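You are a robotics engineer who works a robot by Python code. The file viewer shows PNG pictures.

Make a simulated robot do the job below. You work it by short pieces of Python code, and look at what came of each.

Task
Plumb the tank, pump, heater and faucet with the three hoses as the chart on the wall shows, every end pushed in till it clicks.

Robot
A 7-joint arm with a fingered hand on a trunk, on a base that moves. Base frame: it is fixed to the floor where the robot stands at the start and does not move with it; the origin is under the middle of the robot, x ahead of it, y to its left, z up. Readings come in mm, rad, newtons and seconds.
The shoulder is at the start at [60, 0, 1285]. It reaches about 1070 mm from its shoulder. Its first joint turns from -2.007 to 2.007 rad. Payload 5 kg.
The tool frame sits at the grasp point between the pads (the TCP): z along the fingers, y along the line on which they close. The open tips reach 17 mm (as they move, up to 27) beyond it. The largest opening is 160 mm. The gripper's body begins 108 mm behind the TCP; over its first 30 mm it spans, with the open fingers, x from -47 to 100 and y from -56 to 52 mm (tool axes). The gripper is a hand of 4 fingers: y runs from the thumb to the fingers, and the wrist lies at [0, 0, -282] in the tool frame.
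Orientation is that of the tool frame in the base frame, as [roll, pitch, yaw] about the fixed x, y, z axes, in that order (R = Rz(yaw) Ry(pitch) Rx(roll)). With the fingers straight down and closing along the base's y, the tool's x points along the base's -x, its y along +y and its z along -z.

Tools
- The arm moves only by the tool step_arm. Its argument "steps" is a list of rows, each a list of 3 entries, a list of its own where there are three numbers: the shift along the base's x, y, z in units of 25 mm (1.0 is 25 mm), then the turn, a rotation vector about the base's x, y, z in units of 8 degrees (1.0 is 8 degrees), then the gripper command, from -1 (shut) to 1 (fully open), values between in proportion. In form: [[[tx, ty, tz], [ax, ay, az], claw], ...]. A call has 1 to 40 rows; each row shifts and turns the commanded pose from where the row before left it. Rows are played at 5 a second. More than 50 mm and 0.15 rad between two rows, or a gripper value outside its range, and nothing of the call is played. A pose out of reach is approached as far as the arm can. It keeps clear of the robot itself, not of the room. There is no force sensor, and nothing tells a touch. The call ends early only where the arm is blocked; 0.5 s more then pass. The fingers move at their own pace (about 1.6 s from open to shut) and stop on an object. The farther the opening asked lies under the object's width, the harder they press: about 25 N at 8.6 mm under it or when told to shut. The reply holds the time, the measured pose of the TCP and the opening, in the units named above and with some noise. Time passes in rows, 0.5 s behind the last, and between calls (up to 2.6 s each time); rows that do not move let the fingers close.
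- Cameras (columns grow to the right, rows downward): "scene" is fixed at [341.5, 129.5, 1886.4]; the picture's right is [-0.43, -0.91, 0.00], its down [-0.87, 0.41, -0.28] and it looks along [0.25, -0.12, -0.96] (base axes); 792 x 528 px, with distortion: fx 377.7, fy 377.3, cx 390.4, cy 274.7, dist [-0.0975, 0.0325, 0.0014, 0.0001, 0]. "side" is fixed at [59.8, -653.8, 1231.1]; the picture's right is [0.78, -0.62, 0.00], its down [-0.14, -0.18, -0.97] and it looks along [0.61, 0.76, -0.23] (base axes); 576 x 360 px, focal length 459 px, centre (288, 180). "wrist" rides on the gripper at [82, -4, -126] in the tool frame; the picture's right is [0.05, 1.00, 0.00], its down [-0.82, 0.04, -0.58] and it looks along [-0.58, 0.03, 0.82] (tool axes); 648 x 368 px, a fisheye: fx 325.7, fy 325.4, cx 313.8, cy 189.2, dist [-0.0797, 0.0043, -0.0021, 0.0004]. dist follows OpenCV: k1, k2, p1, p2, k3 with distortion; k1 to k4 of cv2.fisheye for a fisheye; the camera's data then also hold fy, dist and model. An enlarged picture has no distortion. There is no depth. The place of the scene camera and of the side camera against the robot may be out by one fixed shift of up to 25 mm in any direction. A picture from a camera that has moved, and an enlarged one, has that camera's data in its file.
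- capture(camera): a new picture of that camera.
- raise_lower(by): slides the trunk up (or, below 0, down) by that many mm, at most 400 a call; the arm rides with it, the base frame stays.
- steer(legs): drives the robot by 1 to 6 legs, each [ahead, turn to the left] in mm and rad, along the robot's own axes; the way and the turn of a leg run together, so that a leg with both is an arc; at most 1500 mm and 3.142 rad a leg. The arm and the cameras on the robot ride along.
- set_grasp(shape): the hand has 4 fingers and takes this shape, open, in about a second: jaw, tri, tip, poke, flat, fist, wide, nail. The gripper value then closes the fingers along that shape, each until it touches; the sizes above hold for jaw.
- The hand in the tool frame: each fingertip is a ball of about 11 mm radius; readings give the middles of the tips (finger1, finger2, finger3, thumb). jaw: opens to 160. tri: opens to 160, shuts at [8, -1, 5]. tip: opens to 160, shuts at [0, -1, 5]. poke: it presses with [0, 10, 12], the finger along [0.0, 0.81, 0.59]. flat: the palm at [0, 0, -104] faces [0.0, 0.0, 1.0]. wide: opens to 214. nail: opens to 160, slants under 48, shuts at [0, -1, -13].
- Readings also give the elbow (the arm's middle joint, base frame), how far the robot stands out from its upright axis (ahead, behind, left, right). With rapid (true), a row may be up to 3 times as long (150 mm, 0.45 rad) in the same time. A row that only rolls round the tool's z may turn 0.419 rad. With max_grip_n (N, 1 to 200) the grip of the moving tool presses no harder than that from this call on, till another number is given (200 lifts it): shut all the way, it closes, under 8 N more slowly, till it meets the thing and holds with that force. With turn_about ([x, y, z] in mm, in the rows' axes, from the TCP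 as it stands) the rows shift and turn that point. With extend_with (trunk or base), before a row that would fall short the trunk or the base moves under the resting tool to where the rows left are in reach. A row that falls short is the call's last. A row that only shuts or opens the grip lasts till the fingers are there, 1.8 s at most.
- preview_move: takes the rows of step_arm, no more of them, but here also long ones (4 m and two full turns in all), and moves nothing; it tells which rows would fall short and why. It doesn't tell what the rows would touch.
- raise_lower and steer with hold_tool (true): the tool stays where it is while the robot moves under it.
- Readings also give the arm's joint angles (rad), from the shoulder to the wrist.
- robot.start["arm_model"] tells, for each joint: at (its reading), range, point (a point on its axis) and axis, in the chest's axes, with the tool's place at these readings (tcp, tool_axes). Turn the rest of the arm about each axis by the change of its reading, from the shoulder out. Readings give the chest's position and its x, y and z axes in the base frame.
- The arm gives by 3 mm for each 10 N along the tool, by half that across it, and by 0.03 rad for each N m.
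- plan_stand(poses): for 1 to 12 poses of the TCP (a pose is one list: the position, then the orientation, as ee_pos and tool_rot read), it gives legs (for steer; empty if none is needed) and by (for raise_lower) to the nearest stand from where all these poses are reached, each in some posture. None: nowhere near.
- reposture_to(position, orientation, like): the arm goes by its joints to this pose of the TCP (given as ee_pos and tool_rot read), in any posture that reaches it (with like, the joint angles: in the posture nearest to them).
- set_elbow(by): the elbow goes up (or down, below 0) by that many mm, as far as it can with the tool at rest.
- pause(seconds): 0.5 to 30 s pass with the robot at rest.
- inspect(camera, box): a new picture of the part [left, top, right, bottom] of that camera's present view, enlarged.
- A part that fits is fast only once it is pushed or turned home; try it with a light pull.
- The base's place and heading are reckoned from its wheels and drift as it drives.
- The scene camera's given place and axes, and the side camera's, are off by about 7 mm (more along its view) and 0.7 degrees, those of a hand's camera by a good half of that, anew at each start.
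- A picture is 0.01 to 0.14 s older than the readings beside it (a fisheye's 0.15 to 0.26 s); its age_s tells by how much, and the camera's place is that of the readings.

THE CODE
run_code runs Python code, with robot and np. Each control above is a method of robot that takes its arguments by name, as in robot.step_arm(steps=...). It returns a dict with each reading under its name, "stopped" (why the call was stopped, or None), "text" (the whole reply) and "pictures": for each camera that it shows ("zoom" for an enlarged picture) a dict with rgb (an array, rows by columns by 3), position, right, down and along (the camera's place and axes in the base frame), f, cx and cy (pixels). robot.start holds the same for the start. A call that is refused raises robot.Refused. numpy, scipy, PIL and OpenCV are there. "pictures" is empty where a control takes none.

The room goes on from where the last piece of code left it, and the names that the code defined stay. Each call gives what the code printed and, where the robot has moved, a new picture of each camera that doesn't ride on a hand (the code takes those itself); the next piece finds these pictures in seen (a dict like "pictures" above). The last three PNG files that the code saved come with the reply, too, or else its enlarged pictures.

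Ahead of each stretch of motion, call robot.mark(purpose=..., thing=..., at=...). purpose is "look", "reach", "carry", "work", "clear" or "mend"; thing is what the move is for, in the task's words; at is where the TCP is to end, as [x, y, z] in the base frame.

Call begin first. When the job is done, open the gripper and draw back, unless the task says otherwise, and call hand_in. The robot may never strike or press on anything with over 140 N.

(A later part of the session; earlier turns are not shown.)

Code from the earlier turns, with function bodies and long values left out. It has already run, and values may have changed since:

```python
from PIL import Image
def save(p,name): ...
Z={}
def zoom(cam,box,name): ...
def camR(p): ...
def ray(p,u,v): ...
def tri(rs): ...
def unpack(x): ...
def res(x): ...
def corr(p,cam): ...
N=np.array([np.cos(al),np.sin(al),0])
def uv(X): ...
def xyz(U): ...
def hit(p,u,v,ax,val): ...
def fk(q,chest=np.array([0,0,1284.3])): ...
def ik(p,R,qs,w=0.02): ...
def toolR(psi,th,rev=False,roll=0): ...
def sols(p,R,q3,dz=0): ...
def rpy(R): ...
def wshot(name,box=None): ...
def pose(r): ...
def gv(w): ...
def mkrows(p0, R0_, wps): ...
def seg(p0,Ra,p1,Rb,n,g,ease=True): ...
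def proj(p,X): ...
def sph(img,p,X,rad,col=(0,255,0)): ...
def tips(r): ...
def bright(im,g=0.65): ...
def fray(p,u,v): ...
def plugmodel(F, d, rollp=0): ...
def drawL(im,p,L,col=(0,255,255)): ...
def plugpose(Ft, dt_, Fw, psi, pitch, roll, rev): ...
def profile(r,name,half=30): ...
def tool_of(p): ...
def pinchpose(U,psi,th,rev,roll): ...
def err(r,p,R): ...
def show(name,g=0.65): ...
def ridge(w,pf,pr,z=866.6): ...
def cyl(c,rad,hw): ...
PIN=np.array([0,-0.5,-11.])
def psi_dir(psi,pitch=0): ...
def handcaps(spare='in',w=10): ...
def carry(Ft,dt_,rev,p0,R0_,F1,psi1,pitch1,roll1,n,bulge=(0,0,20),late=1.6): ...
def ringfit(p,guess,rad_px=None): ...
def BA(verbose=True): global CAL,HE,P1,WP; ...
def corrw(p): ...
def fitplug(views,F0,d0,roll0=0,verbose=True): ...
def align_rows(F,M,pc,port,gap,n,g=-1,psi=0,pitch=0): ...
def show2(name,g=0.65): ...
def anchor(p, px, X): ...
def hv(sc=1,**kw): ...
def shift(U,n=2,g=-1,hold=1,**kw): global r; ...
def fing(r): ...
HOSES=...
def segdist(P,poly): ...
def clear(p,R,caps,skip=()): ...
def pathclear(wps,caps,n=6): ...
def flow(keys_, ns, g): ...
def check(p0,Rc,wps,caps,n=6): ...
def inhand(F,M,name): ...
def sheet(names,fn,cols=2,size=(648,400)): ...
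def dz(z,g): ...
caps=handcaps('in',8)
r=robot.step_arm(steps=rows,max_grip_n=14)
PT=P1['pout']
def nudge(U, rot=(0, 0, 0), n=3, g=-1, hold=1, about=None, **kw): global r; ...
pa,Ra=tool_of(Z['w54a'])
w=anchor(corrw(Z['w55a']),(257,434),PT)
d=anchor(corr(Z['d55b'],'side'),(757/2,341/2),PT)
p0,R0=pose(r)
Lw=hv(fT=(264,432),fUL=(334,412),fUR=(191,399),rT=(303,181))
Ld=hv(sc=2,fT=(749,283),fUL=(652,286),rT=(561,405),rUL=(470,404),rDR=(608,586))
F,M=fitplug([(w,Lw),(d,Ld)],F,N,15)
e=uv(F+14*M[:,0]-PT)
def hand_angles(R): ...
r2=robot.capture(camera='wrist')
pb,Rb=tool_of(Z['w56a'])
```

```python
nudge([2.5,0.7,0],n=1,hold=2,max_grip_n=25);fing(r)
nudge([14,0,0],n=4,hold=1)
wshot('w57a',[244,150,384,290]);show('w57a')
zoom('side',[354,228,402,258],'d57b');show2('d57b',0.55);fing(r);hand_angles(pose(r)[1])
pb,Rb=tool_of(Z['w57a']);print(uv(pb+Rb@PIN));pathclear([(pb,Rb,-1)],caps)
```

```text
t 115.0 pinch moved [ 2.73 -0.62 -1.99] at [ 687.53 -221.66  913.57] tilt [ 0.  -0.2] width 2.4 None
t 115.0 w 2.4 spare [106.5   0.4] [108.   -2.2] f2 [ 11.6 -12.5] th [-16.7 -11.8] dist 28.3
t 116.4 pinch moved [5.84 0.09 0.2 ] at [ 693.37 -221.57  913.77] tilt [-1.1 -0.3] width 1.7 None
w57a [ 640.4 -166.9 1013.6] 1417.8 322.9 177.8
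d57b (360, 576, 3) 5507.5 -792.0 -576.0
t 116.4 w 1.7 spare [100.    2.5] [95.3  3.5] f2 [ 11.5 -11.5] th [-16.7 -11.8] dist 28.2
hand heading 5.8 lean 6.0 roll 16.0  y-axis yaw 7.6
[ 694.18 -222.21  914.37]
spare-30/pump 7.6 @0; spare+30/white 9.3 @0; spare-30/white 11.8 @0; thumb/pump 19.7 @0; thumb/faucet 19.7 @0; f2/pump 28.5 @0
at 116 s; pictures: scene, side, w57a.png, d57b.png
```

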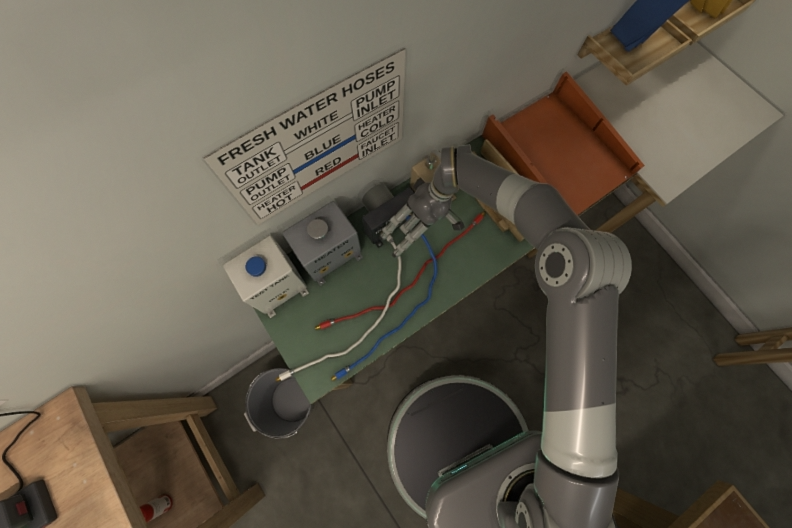

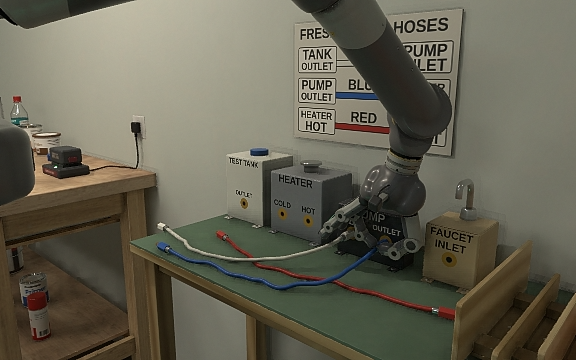

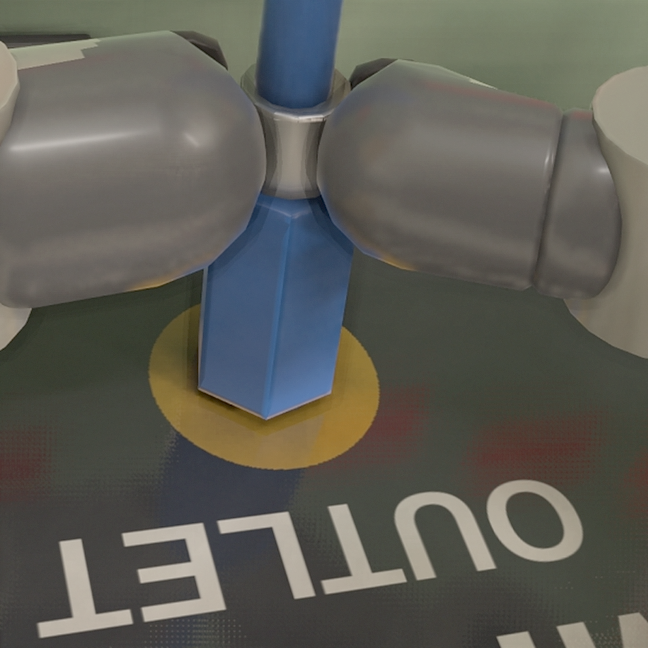

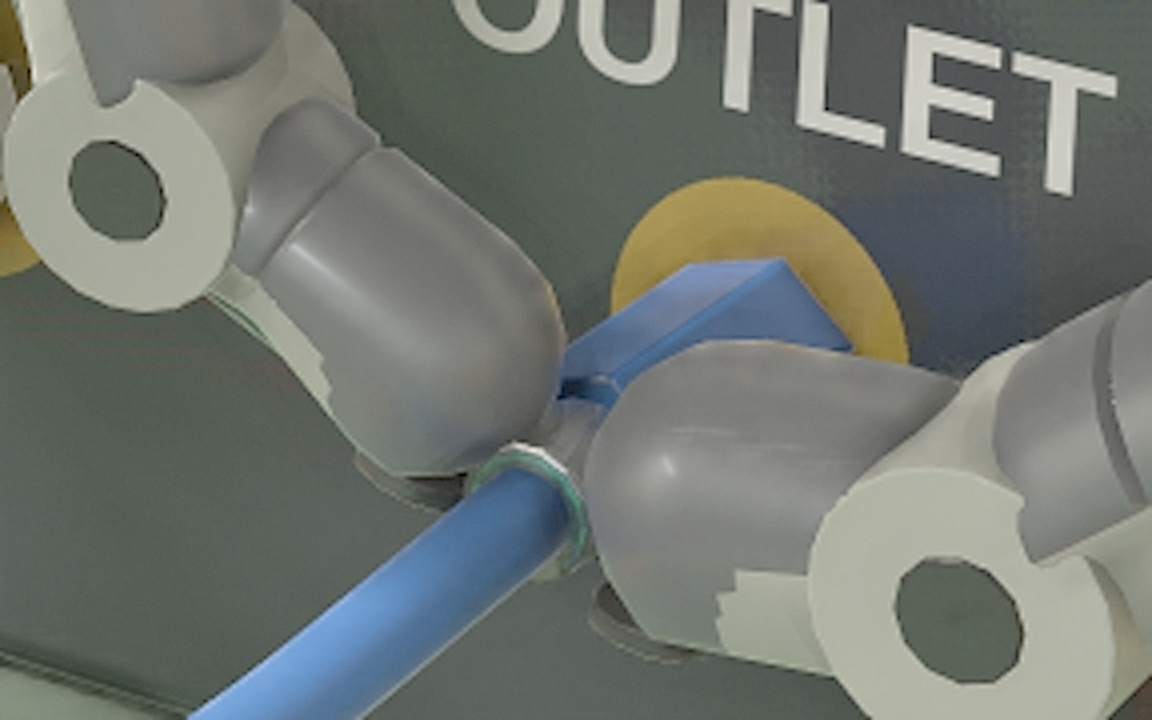

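```python
w=anchor(corrw(Z['w57a']),(266,378),PT);d=anchor(corr(Z['d57b'],'side'),(757/2,341/2),PT)
Lw=hv(fT=(267,417),fUL=(332,394),fUR=(198,389),rT=(293,214))
Ld=hv(sc=2,fT=(783,259),fUL=(689,264),fUR=(854,349))
F,M=fitplug([(w,Lw),(d,Ld)],F,N,15);e=uv(F+14*M[:,0]-PT);print(e);_=inhand(F,M,'w57a')
```

```text
anchor shift [-0.13 -1.73 -0.93]
anchor shift [ 0.07 -0.21 -0.12]
F [ 731.77 -218.95  906.43] tip [ 745.7  -218.55  907.71] psi 1.6 pitch 5.3 roll 13.3 res [-0.4  0.6 -0.3  0.4 -0.4  0.2  0.  -0.  -0.5  0.2 -0.6  0.2 -0.3  0.2]
[12.57 -0.21  0.63]
in tool [-36.69  -4.23   0.26] [-1.   -0.07 -0.01] lean -0.4 skew -4.0 s 36.8 offset 11.6
at 116 s; pictures: none, as the robot has not moved
```

```python
nudge([5,0,0.5],n=2,hold=1)
wshot('w58a',[244,150,384,290]);show('w58a')
zoom('side',[354,228,402,258],'d58b');show2('d58b',0.55);fing(r)
pb,Rb=tool_of(Z['w58a']);print(uv(pb+Rb@PIN));pathclear([(pb,Rb,-1)],caps)
```

```text
t 117.0 pinch moved [ 0.12 -0.05 -0.31] at [ 693.49 -221.62  913.46] tilt [-2.3 -0.3] width 1.7 None
w58a [ 641.  -167.8 1012.8] 1417.8 322.9 177.8
d58b (360, 576, 3) 5507.5 -792.0 -576.0
t 117.0 w 1.7 spare [100.    2.5] [95.3  3.5] f2 [ 11.5 -11.5] th [-15.5 -12.7] dist 27.0
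[ 694.41 -223.31  913.33]
spare-30/pump 7.0 @0; spare+30/white 8.4 @0; spare-30/white 10.4 @0; thumb/faucet 19.4 @0; thumb/pump 19.8 @0; f2/pump 28.2 @0
at 117 s; pictures: scene, side, w58a.png, d58b.png
```

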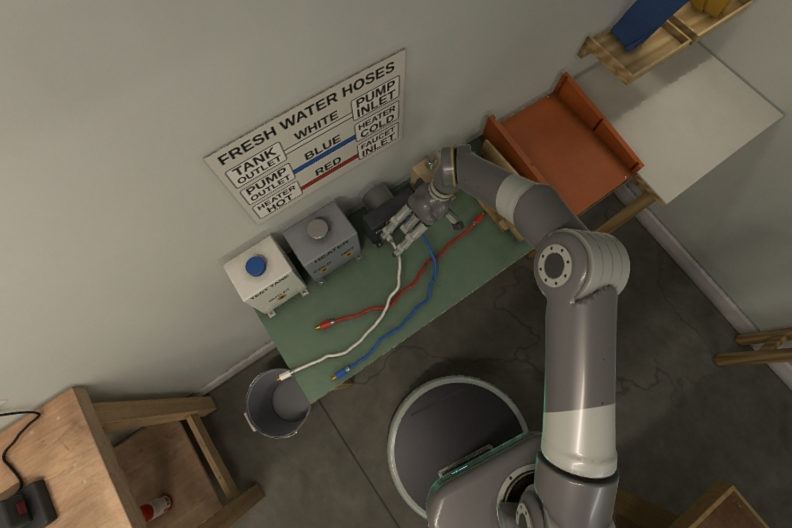

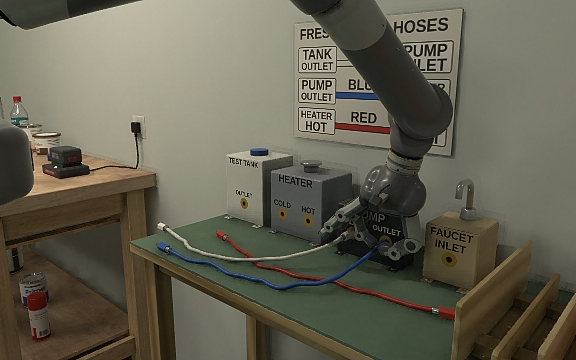

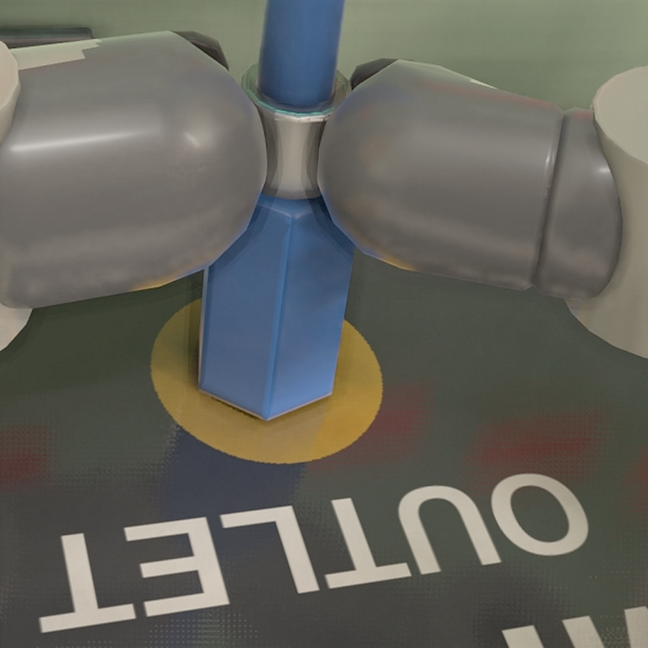

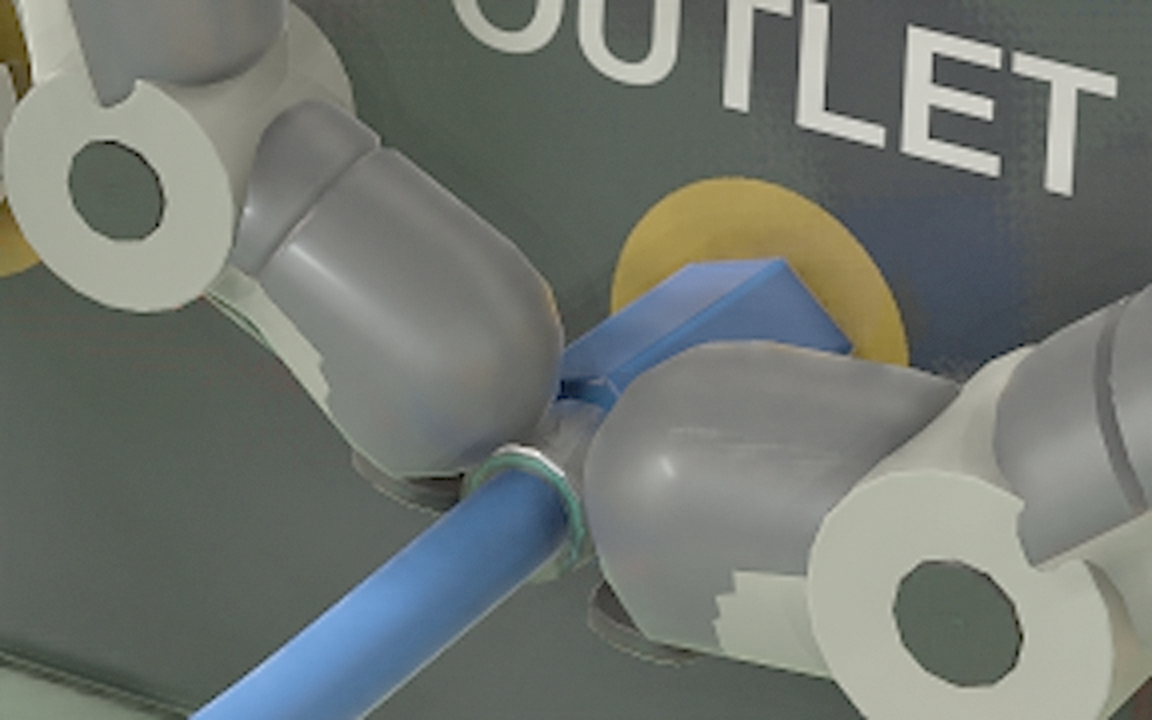

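```python
w=anchor(corrw(Z['w58a']),(268,372.5),PT)
Lw=hv(fT=(268,419),fUL=(332,395),fUR=(199,389),rT=(293,214))
F,M=fitplug([(w,Lw),(d,Ld)],F,N,15);print(uv(F-PT))
for pxy in[(783,259),(689,264),(854,349)]:
    X=hit(d,pxy[0]/2,pxy[1]/2,0,uv(PT)[0])-uv(PT);print(X,np.linalg.norm(X))
nudge([-17.5,0,0],n=4,hold=2)
wshot('w59a',[244,150,384,290]);show('w59a')
zoom('side',[354,228,402,258],'d59b');show2('d59b',0.55);fing(r)
```

```text
anchor shift [ 0.53 -0.67  0.32]
F [ 732.95 -218.55  906.13] tip [ 746.89 -218.06  907.34] psi 2.0 pitch 5.0 roll 13.7 res [-0.2  0.2  0.   0.1 -0.2  0.1  0.  -0.  -0.1  0.1 -0.3  0.   0.   0.1]
[-0.18 -0.21 -0.96]
[ 0.   -2.06  7.68] 7.9545155657326685
[0.   6.68 5.07] 8.38968268847615
[ 0.   -9.    1.59] 9.139192695650221
t 118.3 pinch moved [-0.04  1.25  2.41] at [ 693.45 -220.38  915.87] tilt [ 0.9 -0.1] width 1.0 None
w59a [ 638.2 -166.6 1015.4] 1417.8 322.9 177.8
d59b (360, 576, 3) 5507.5 -792.0 -576.0
t 118.3 w 1.0 spare [100.    2.5] [95.3  3.5] f2 [ 11.  -12.4] th [-17.2 -12. ] dist 28.2
at 118 s; pictures: scene, side, w59a.png, d59b.png
```

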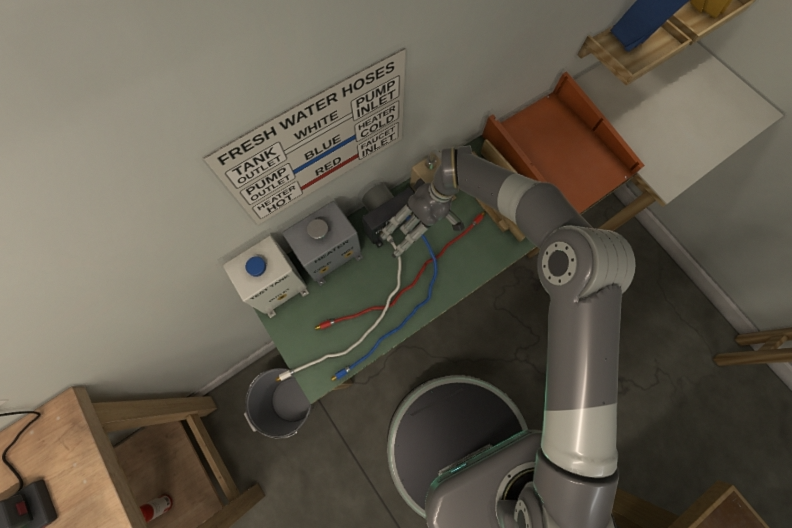

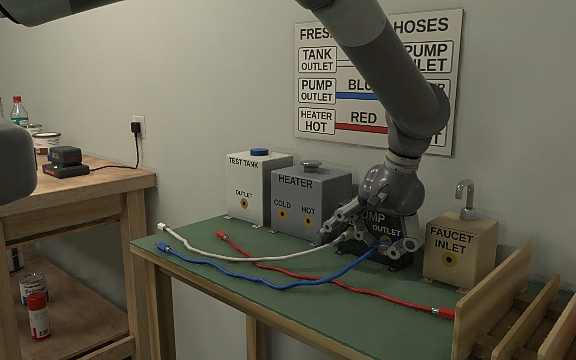

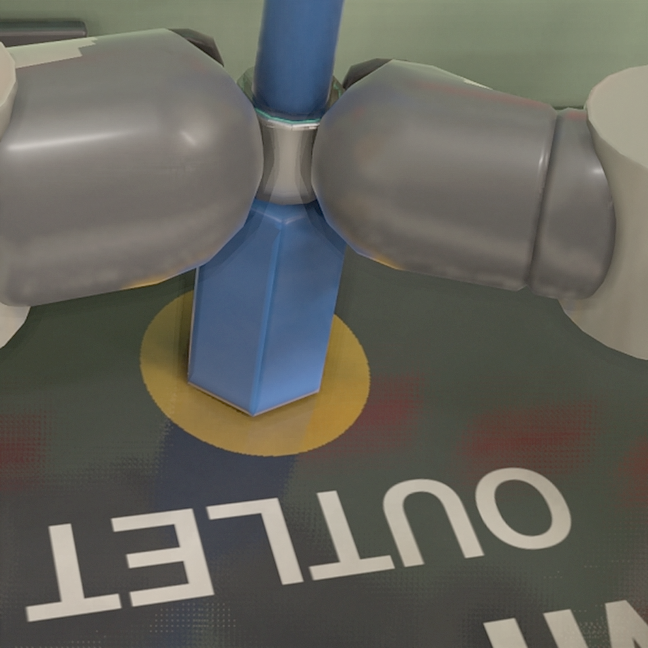

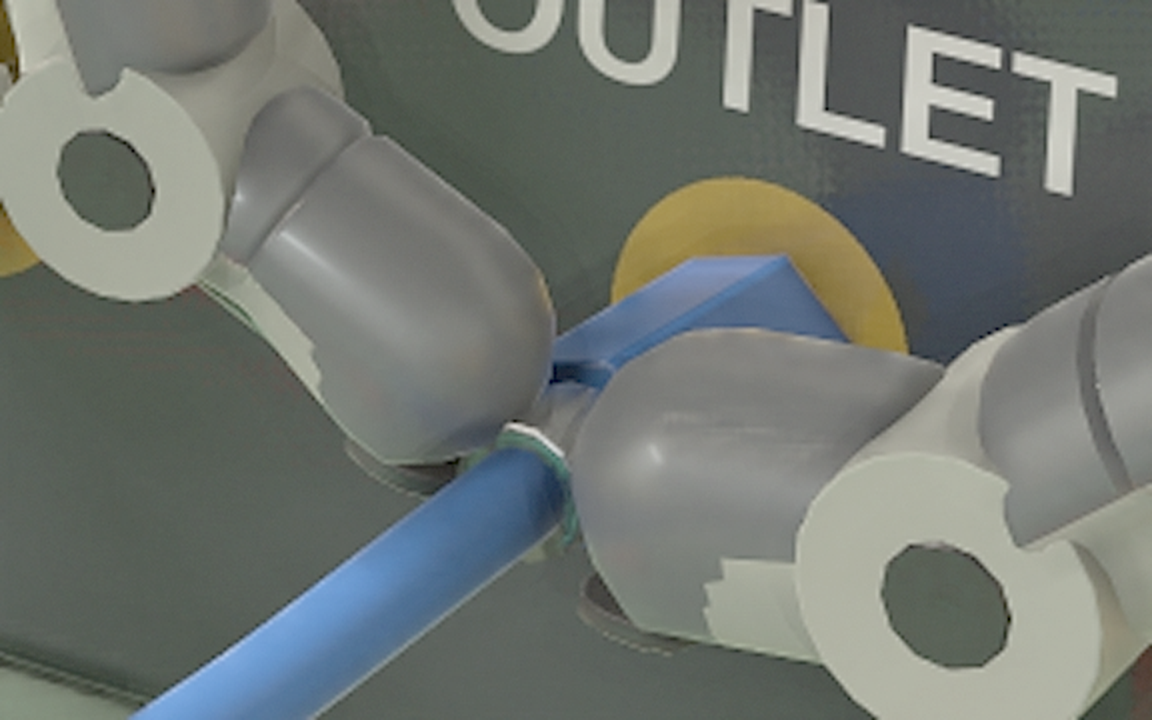

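```python
HOSES['blue']=np.array([[733,-218,907],[690,-218,906],[640,-208,895],[590,-180,878],[540,-120,865],[510,-20,861],[500,100,861],[498,200,866.]])
p0,R0=pose(r)
k1=(p0+xyz((-14,0,32)),R0)
k2=pinchpose((602,-312,952),-42,2,False,8)
k3=pinchpose((590,-389,922),-90,0,False,2)
wps=flow([(p0,R0),k1,k2,k3],[3,8,8],[gv(27),gv(45),gv(104)])
rows=check(p0,R0,wps,handcaps('out',27),7)
print(robot.preview_move(steps=rows)['text'])
robot.mark(purpose='clear',thing='blue hose plug in pump outlet',at=k1[0].tolist())
r=robot.step_arm(steps=[[[0,0,0],[0,0,0],gv(27)]]+rows[:3],max_grip_n=8);fing(r)
robot.mark(purpose='reach',thing='red hose, right plug',at=k3[0].tolist())
r=robot.step_arm(steps=rows[3:]);err(r,*k3);fing(r);print([np.round(uv(t),1) for t in tips(r)])
wshot('w60');show2('w60')
zoom('side',[350,215,480,335],'d60');show('d60')
```

```text
spare-30/faucet -0.1 @15; spare+30/faucet 6.7 @18; spare-30/pump 10.6 @11; thumb/blue 13.7 @0; f2/blue 20.6 @0; spare-30/board 22.0 @18; thumb/faucet 23.0 @0
19 rows, max turn 0.108, max shift 19.4
every row is in reach
fingertips at the last pose, as now bent (base frame): [[736.0, -246.0, 912.0], [652.0, -290.0, 923.0], [740.0, -306.0, 911.0], [624.0, -295.0, 922.0]]
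t 120.6 w 27.2 spare [124.2 -13.7] [125.7 -14.9] f2 [ 23.8 -11.1] th [-26.7 -14.1] dist 50.5
err [-2.14 -0.63  0.08] [ 0.01 -5.69  4.6 ] chest tilt [-0.1 -0.3] width 103.4
t 124.3 w 103.4 spare [124.2 -13.7] [125.7 -14.9] f2 [62.9  6.1] th [-64.   4.] dist 126.9
[array([ 712.1, -359. ,  929.8]), array([ 651.8, -389.3,  907.6]), array([ 713.9, -419.2,  931.1]), array([ 525. , -389.8,  904.5])]
w60 [ 621.6 -213.1 1035.1] 325.7 313.8 189.2
d60 (360, 576, 3) 1376.9 -93.0 -105.0
at 124 s; pictures: scene, side, w60.png, d60.png
```

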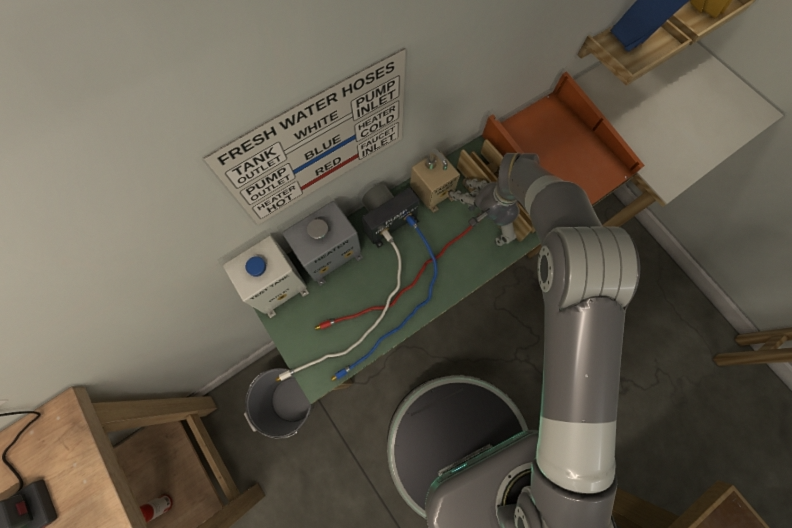

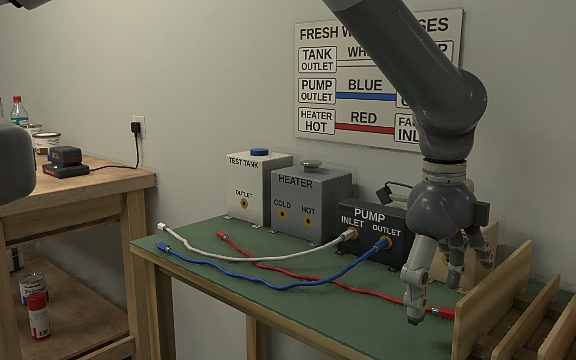

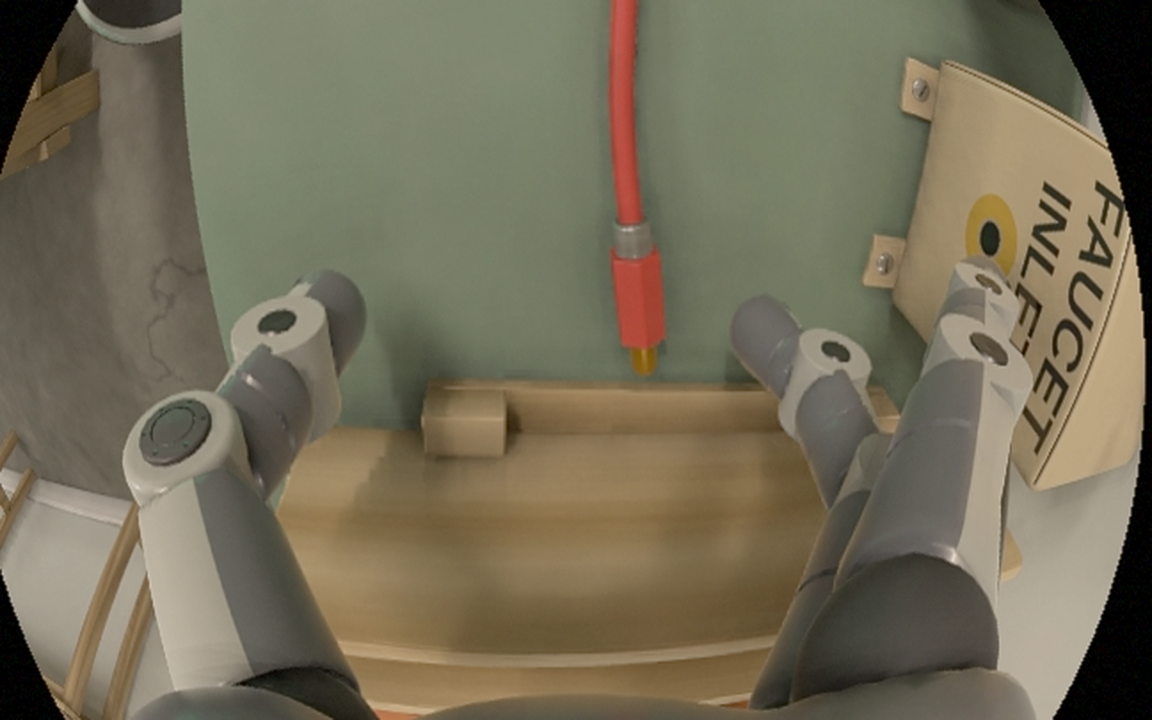

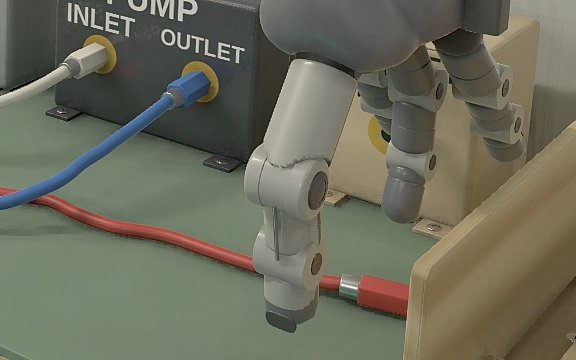

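```python
wshot('w60a',[230,90,450,240]);show('w60a');print(Z['w60a']['rgb'].shape)
zoom('side',[430,165,510,265],'d60b');show('d60b');print(Z['d60b']['rgb'].shape)
```

```text
w60a [ 621.6 -213.1 1035.1] 865.9 238.5 399.1
(648, 648, 3)
d60b (360, 576, 3) 1652.3 -367.2 54.0
(360, 576, 3)
at 124 s; pictures: w60a.png, d60b.png
```

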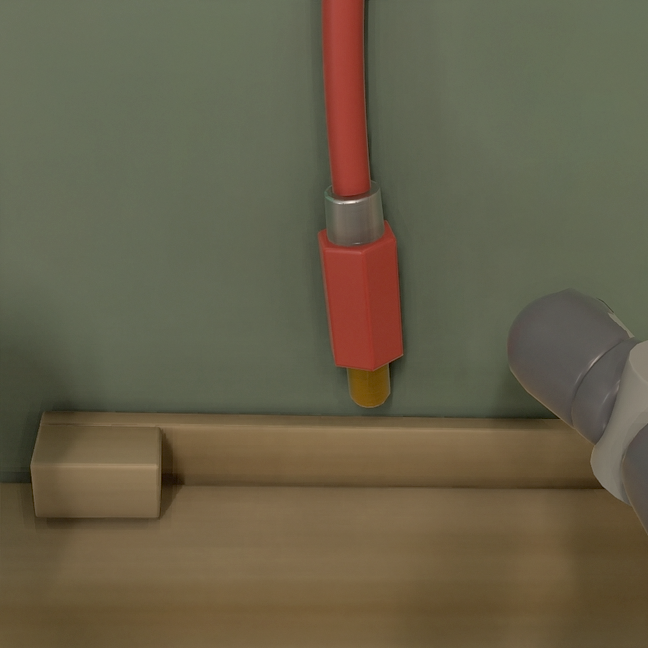

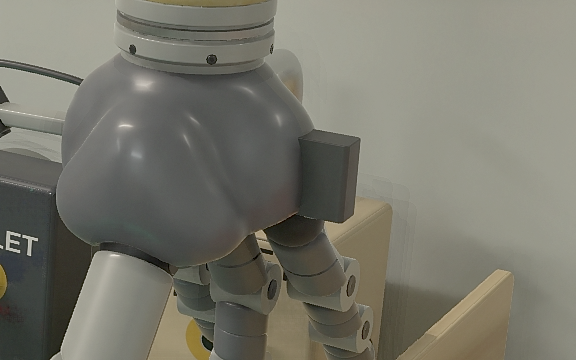

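```python
w=corrw(Z['w60a']);a_,b_=ridge(w,(372,370),(362,251))
print(hit(w,370,406,2,866),hit(w,300,415,2,857.3),hit(w,162,463,2,877),hit(w,162,428,2,877))
p0,R0=pose(r);d=corr(Z['d60b'],'side')
for px in[(300,130),(351,143),(361,137),(344,222),(299,215),(355,212)]:
    for yy in(-10,0,10):
        X=xyz(hit(d,*px,0,uv(p0)[0]+yy));print(px,np.round(R0.T@(X-p0)),end=' ')
    print()
zoom('scene',[465,175,545,255],'s60');show('s60')
Image.fromarray(bright(Z['dA']['rgb'],0.65)[40:140,500:576]).resize((760,1000),Image.LANCZOS).save('sp.png')
```

```text
front [ 625.39 -414.17] rear [ 619.03 -384.97] len 29.9 psi -77.7
[ 629.13 -431.26  866.  ] [ 613.6  -440.76  857.3 ] [ 578.32 -441.1   877.  ] [ 578.28 -430.59  877.  ]
(300, 130) [ -48.   -4. -155.] (300, 130) [ -44.    6. -152.] (300, 130) [ -41.   16. -148.] 
(351, 143) [ -67.   -4. -153.] (351, 143) [ -63.    6. -150.] (351, 143) [ -60.   16. -147.] 
(361, 137) [ -70.   -4. -156.] (361, 137) [ -67.    6. -153.] (361, 137) [ -64.   16. -150.] 
(344, 222) [ -67.   -5. -123.] (344, 222) [ -64.    5. -119.] (344, 222) [ -60.   14. -115.] 
(299, 215) [ -50.   -5. -122.] (299, 215) [ -47.    5. -118.] (299, 215) [ -43.   14. -114.] 
(355, 212) [ -70.   -5. -128.] (355, 212) [ -67.    5. -124.] (355, 212) [ -64.   15. -120.] 
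s60 (524, 792, 3) 2399.2 -344.4 649.6
at 124 s; pictures: s60.png, sp.png
```

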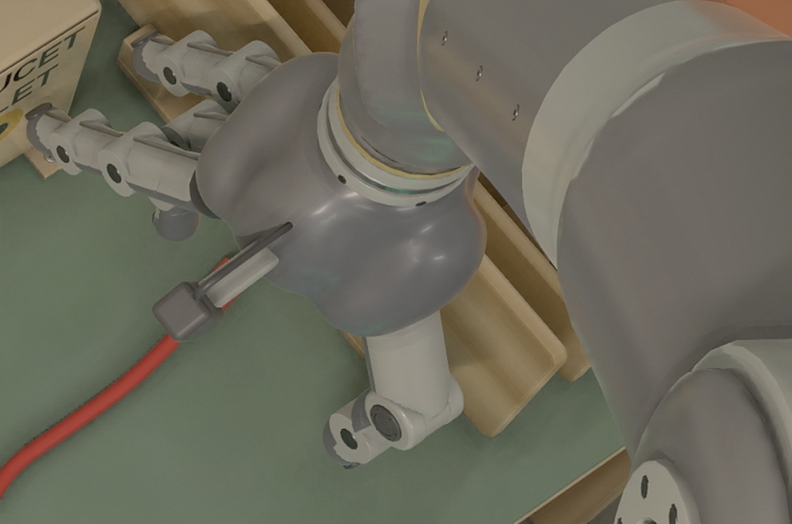

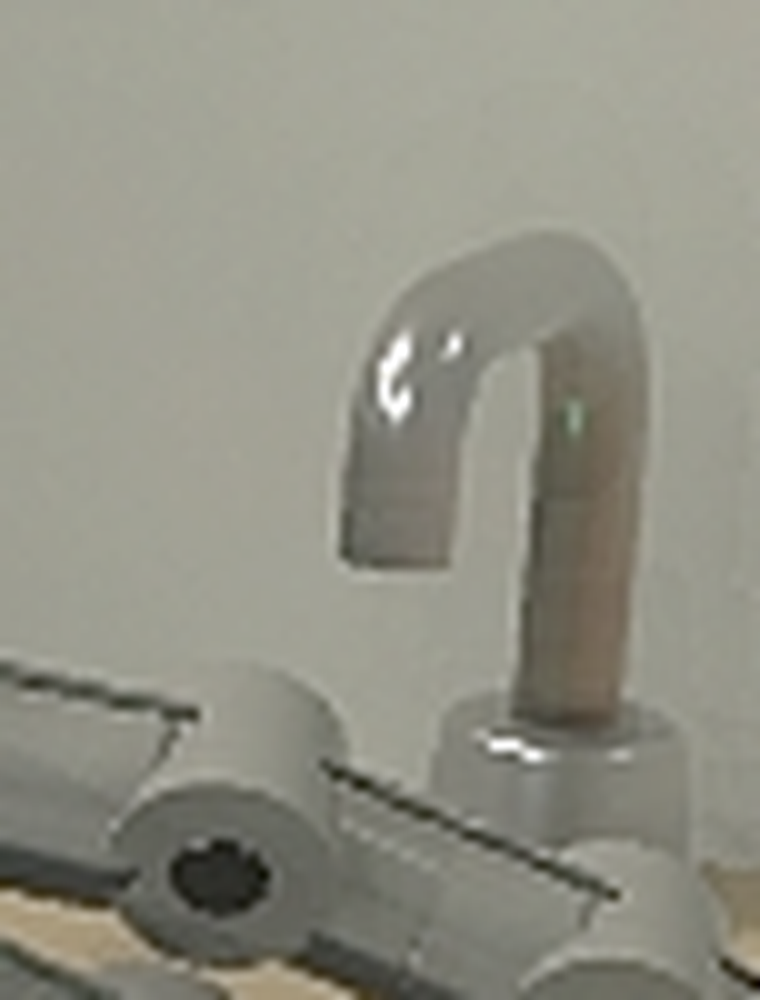

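```python
dA=corr(Z['dA'],'side');print('spout end',hit(dA,539.5,96.5,1,-348.2),'post',hit(dA,556.5,112,1,-348.2),'top',hit(dA,554,63,1,-348.2))
p0,R0=pose(r);Rk=toolR(-90,0,False,0)
ka=(xyz((586,-389,877.8)),Rk);kb=(xyz((545,-388,877.8)),Rk);kc=(xyz((551,-388,885)),Rk);kd=pinchpose((588,-388,898),-90,0,False,1)
wps=seg(p0,R0,*ka,4,gv(104))+seg(*ka,*kb,5,gv(104))+seg(*kb,*kc,1,gv(104))+seg(*kc,*kd,5,gv(27))
rows=check(p0,R0,wps,handcaps('out',27),5)
r=robot.step_arm(steps=rows[:9]);print(np.array(r['chest axes'])[2][:2]*1000,[np.round(uv(t),1) for t in tips(r)],r['stopped'])
wshot('w61');show2('w61')
```

```text
spout end [ 754.23 -348.2  1015.7 ] post [ 807.4  -348.2   986.28] top [ 787.22 -348.2  1047.3 ]
spare+30/faucet 8.6 @14; spare-30/rackbase 13.1 @3; spare-30/faucet 17.7 @14; thumb/table 19.5 @3; f2/table 21.0 @3
15 rows, max turn 0.012, max shift 10.4
[0.  0.1] [array([ 667.6, -357.5,  891.4]), array([ 606.2, -387.3,  871.7]), array([ 666.9, -417.4,  892.5]), array([ 479.3, -386.7,  873.8])] None
w61 [ 581.6 -217.8 1003.5] 325.7 313.8 189.2
at 127 s; pictures: scene, side, w61.png
```

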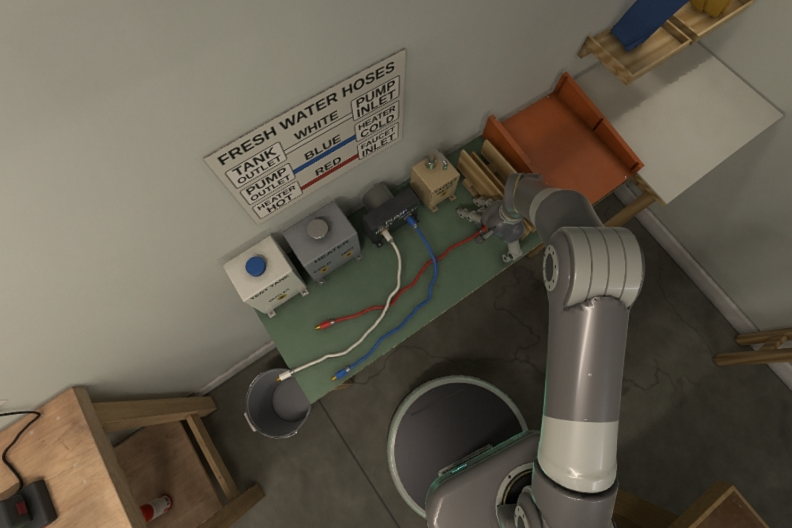

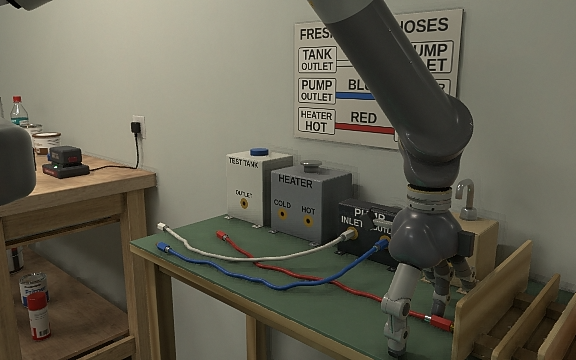

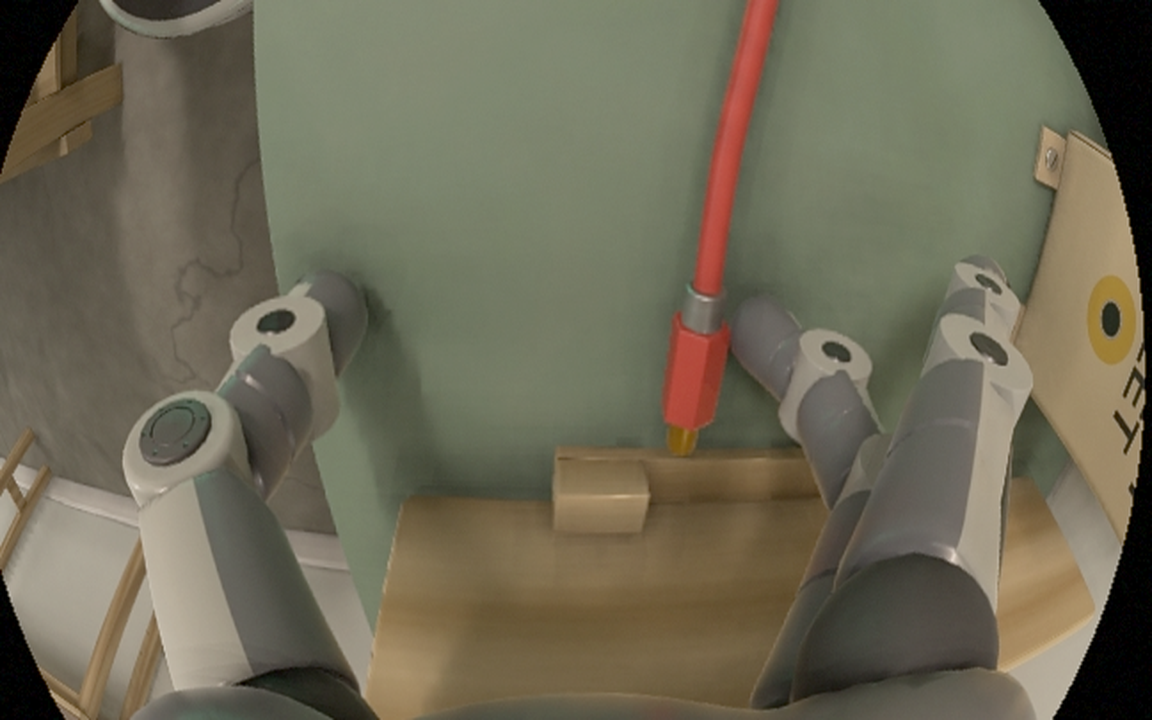

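```python
wshot('w61a',[322,125,462,265]);show('w61a')
```

```text
w61a [ 581.6 -217.8 1003.5] 1329.4 -33.4 296.2
at 127 s; pictures: w61a.png
```

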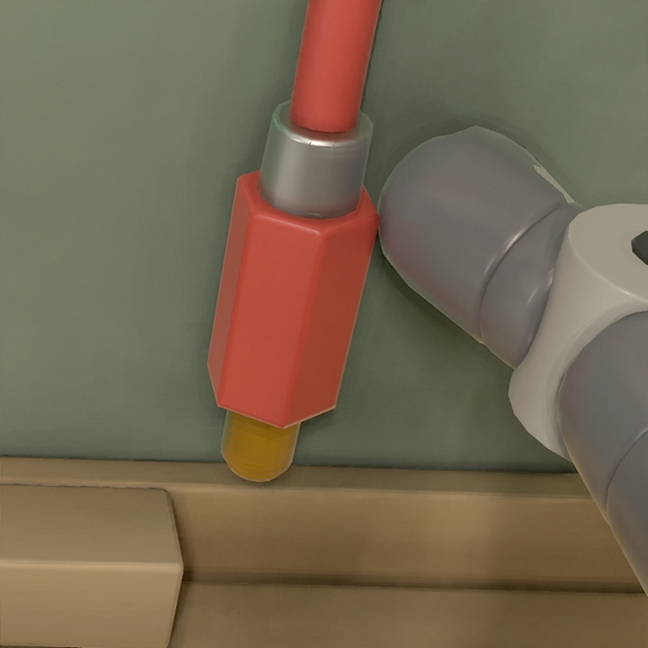

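```python
w=corrw(Z['w61a']);a_,b_=ridge(w,(285,427),(321,228))
dd=(a_-b_);dd/=np.linalg.norm(dd);psi=np.degrees(np.arctan2(dd[1],dd[0]));U=(a_+b_)/2-11*dd;print(U)
p0,R0=pose(r)
kc=(p0+xyz((5,0,6)),R0);kd=pinchpose((U[0],U[1],893),psi,0,False,1)
wps=seg(p0,R0,*kc,1,gv(104))+seg(*kc,*kd,5,gv(27))+[(kd[0],kd[1],gv(27))]
rows=check(p0,R0,wps,handcaps('out',27),5)
def minclear(wps,caps): return min(min(clear(p,R,caps).values()) for p,R,g in wps)
if minclear(wps[2:],handcaps('out',27))>3:
    r=robot.step_arm(steps=rows);err(r,*kd);fing(r)
    wshot('w62a',[234,124,394,244]);show('w62a')
```

```text
front [ 588.33 -417.13] rear [ 586.83 -386.9 ] len 30.3 psi -87.2
[ 587.04 -391.03  875.84]
spare+30/faucet 11.2 @6; spare-30/faucet 15.2 @5; spare-30/rackbase 18.1 @0; spare-30/board 23.2 @5; thumb/table 23.3 @5
7 rows, max turn 0.015, max shift 10.1
err [ 1.76  0.33 -0.31] [-1.94 -1.24  3.9 ] chest tilt [ 0.1 -0.1] width 29.7
t 128.4 w 29.7 spare [124.2 -13.7] [123.7 -14.8] f2 [ 24.7 -11.1] th [-28.5 -13.3] dist 53.2
w62a [ 619.9 -214.9 1004.9] 1264.5 323.0 345.6
at 128 s; pictures: scene, side, w62a.png
```

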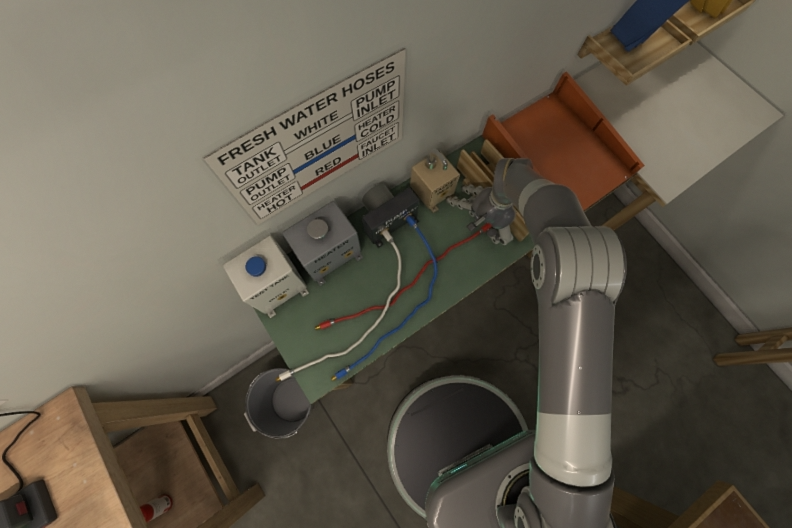

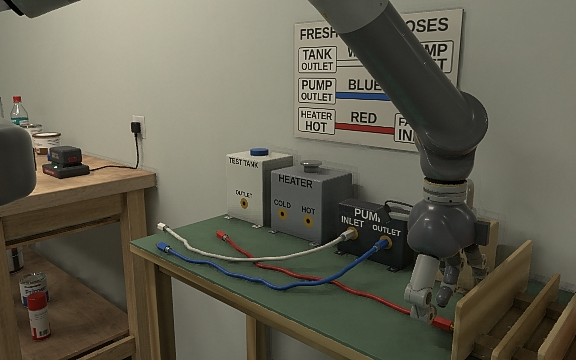

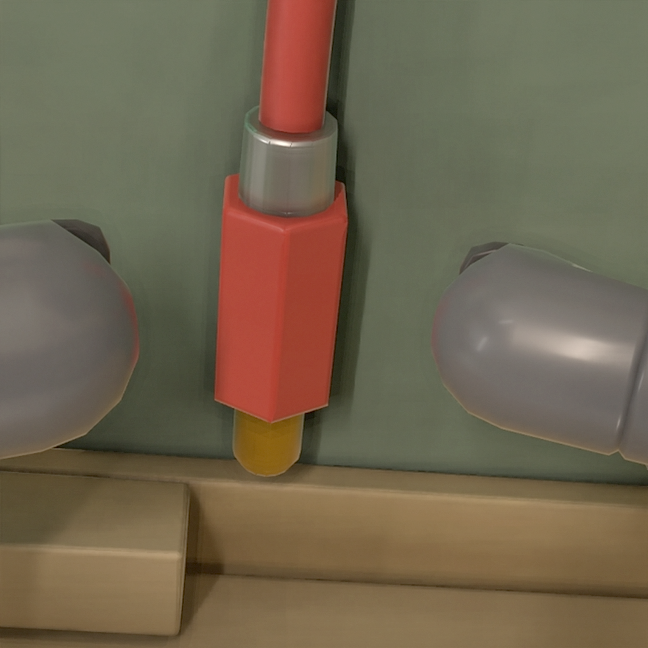

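```python
w=corrw(Z['w62a']);a_,b_=ridge(w,(273,421),(287,230))
dd=(a_-b_);dd/=np.linalg.norm(dd);psi=np.degrees(np.arctan2(dd[1],dd[0]));U=(a_+b_)/2-10*dd;print(U)
p0,R0=pose(r)
k=pinchpose((U[0],U[1],871.3),psi,0,False,0)
wps=seg(p0,R0,*k,3,gv(27))+[(k[0],k[1],gv(27))]
rows=check(p0,R0,wps,handcaps('out',27))
r=robot.step_arm(steps=rows);err(r,*k);fing(r);print([np.round(uv(t),1) for t in tips(r)])
wshot('w63a',[234,124,394,244]);show('w63a')
zoom('side',[395,295,475,350],'d63');show2('d63')
```

```text
front [ 587.36 -415.72] rear [ 586.57 -386.33] len 29.4 psi -88.5
[ 586.7  -391.03  875.84]
thumb/table 2.0 @2; f2/table 3.5 @2; spare+30/table 6.0 @2; spare-30/table 6.0 @2; spare-30/rackbase 9.3 @2; spare+30/faucet 9.9 @0
4 rows, max turn 0.014, max shift 9.0
err [-1.41 -1.29  0.2 ] [ 1.01 -0.57 -3.27] chest tilt [0. 0.] width 28.4
t 129.5 w 28.4 spare [124.2 -13.7] [123.7 -14.8] f2 [ 24.7 -11.1] th [-26.4 -14.4] dist 51.1
[array([ 709.2, -359.3,  874.3]), array([ 610.5, -391.1,  871.6]), array([ 710.1, -419.2,  875.3]), array([ 559.4, -393.2,  874.9])]
w63a [ 622.9 -217.   985.1] 1264.5 323.0 345.6
d63 (360, 576, 3) 3004.1 -674.2 -752.7
at 130 s; pictures: scene, side, w63a.png, d63.png
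```

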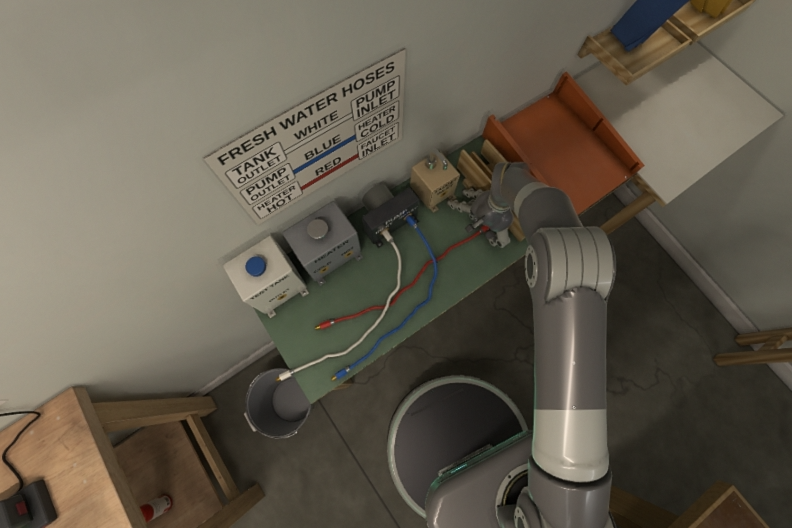

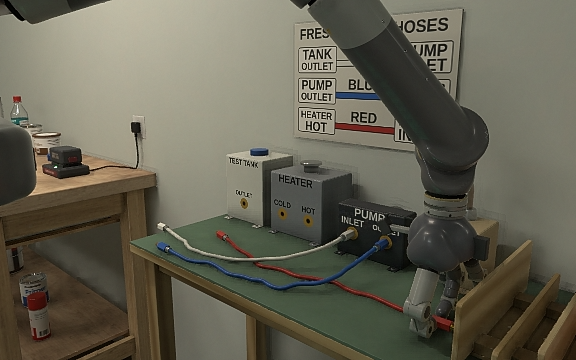

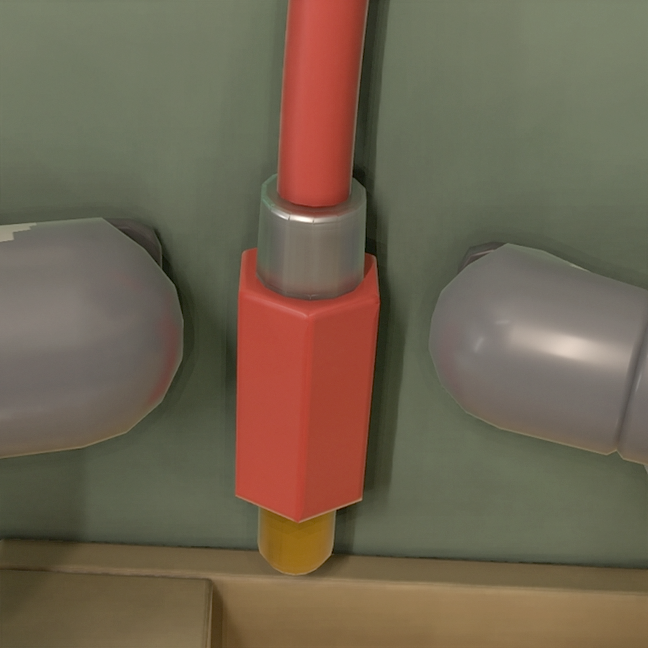

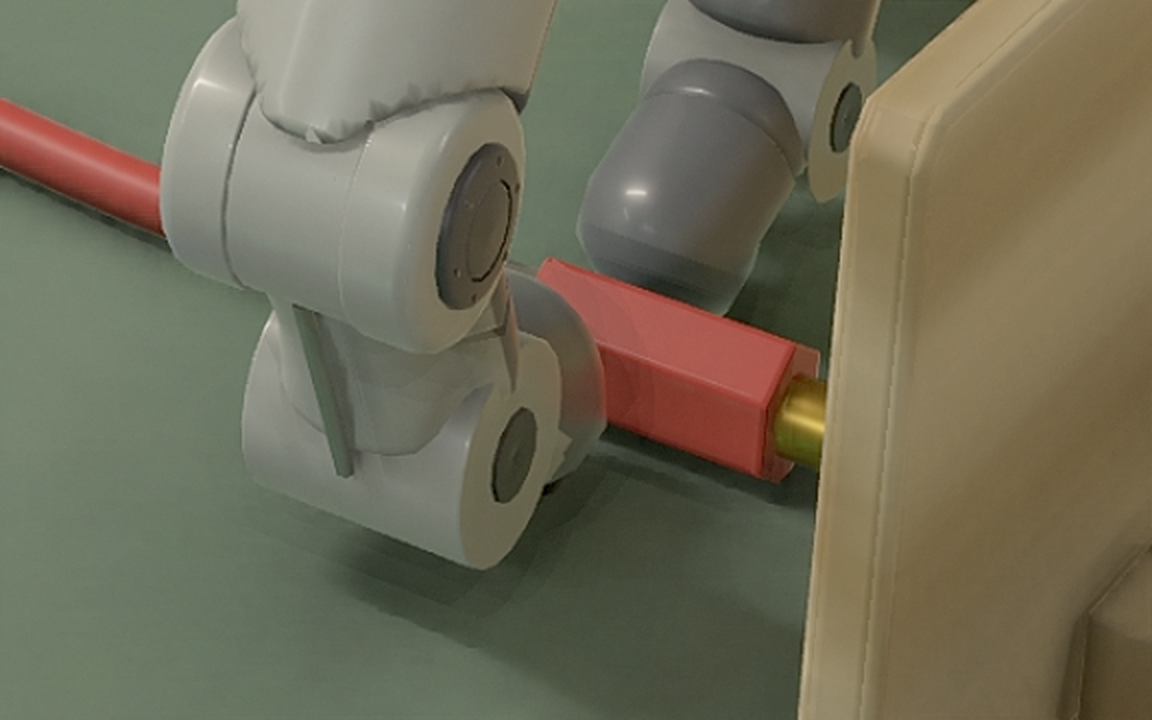

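```python
robot.mark(purpose='carry',thing='red hose, right plug',at=xyz((695,-348,907)).tolist())
r=robot.step_arm(steps=[dz(-2.5,gv(27)),dz(0,-1),dz(5,-1),dz(8,-1),dz(8,-1),dz(8,-1),dz(8,-1)],max_grip_n=8);fing(r);print(uv(r['ee_pos']))
wshot('w64a',[234,124,394,244]);show('w64a')
zoom('side',[395,275,475,330],'d64');show2('d64')
zoom('scene',[300,180,530,360],'s64');show('s64')
```

```text
t 131.6 w 7.0 spare [102.5   1.3] [105.2  -0.4] f2 [ 13.  -11.2] th [-18.9 -13.6] dist 31.9
[ 584.7  -391.52  895.5 ]
w64a [ 620.5 -216.1 1019.4] 1264.5 323.0 345.6
d64 (360, 576, 3) 3004.1 -674.2 -621.8
s64 (524, 792, 3) 1077.7 323.5 276.2
at 132 s; pictures: scene, side, w64a.png, d64.png, s64.png
```

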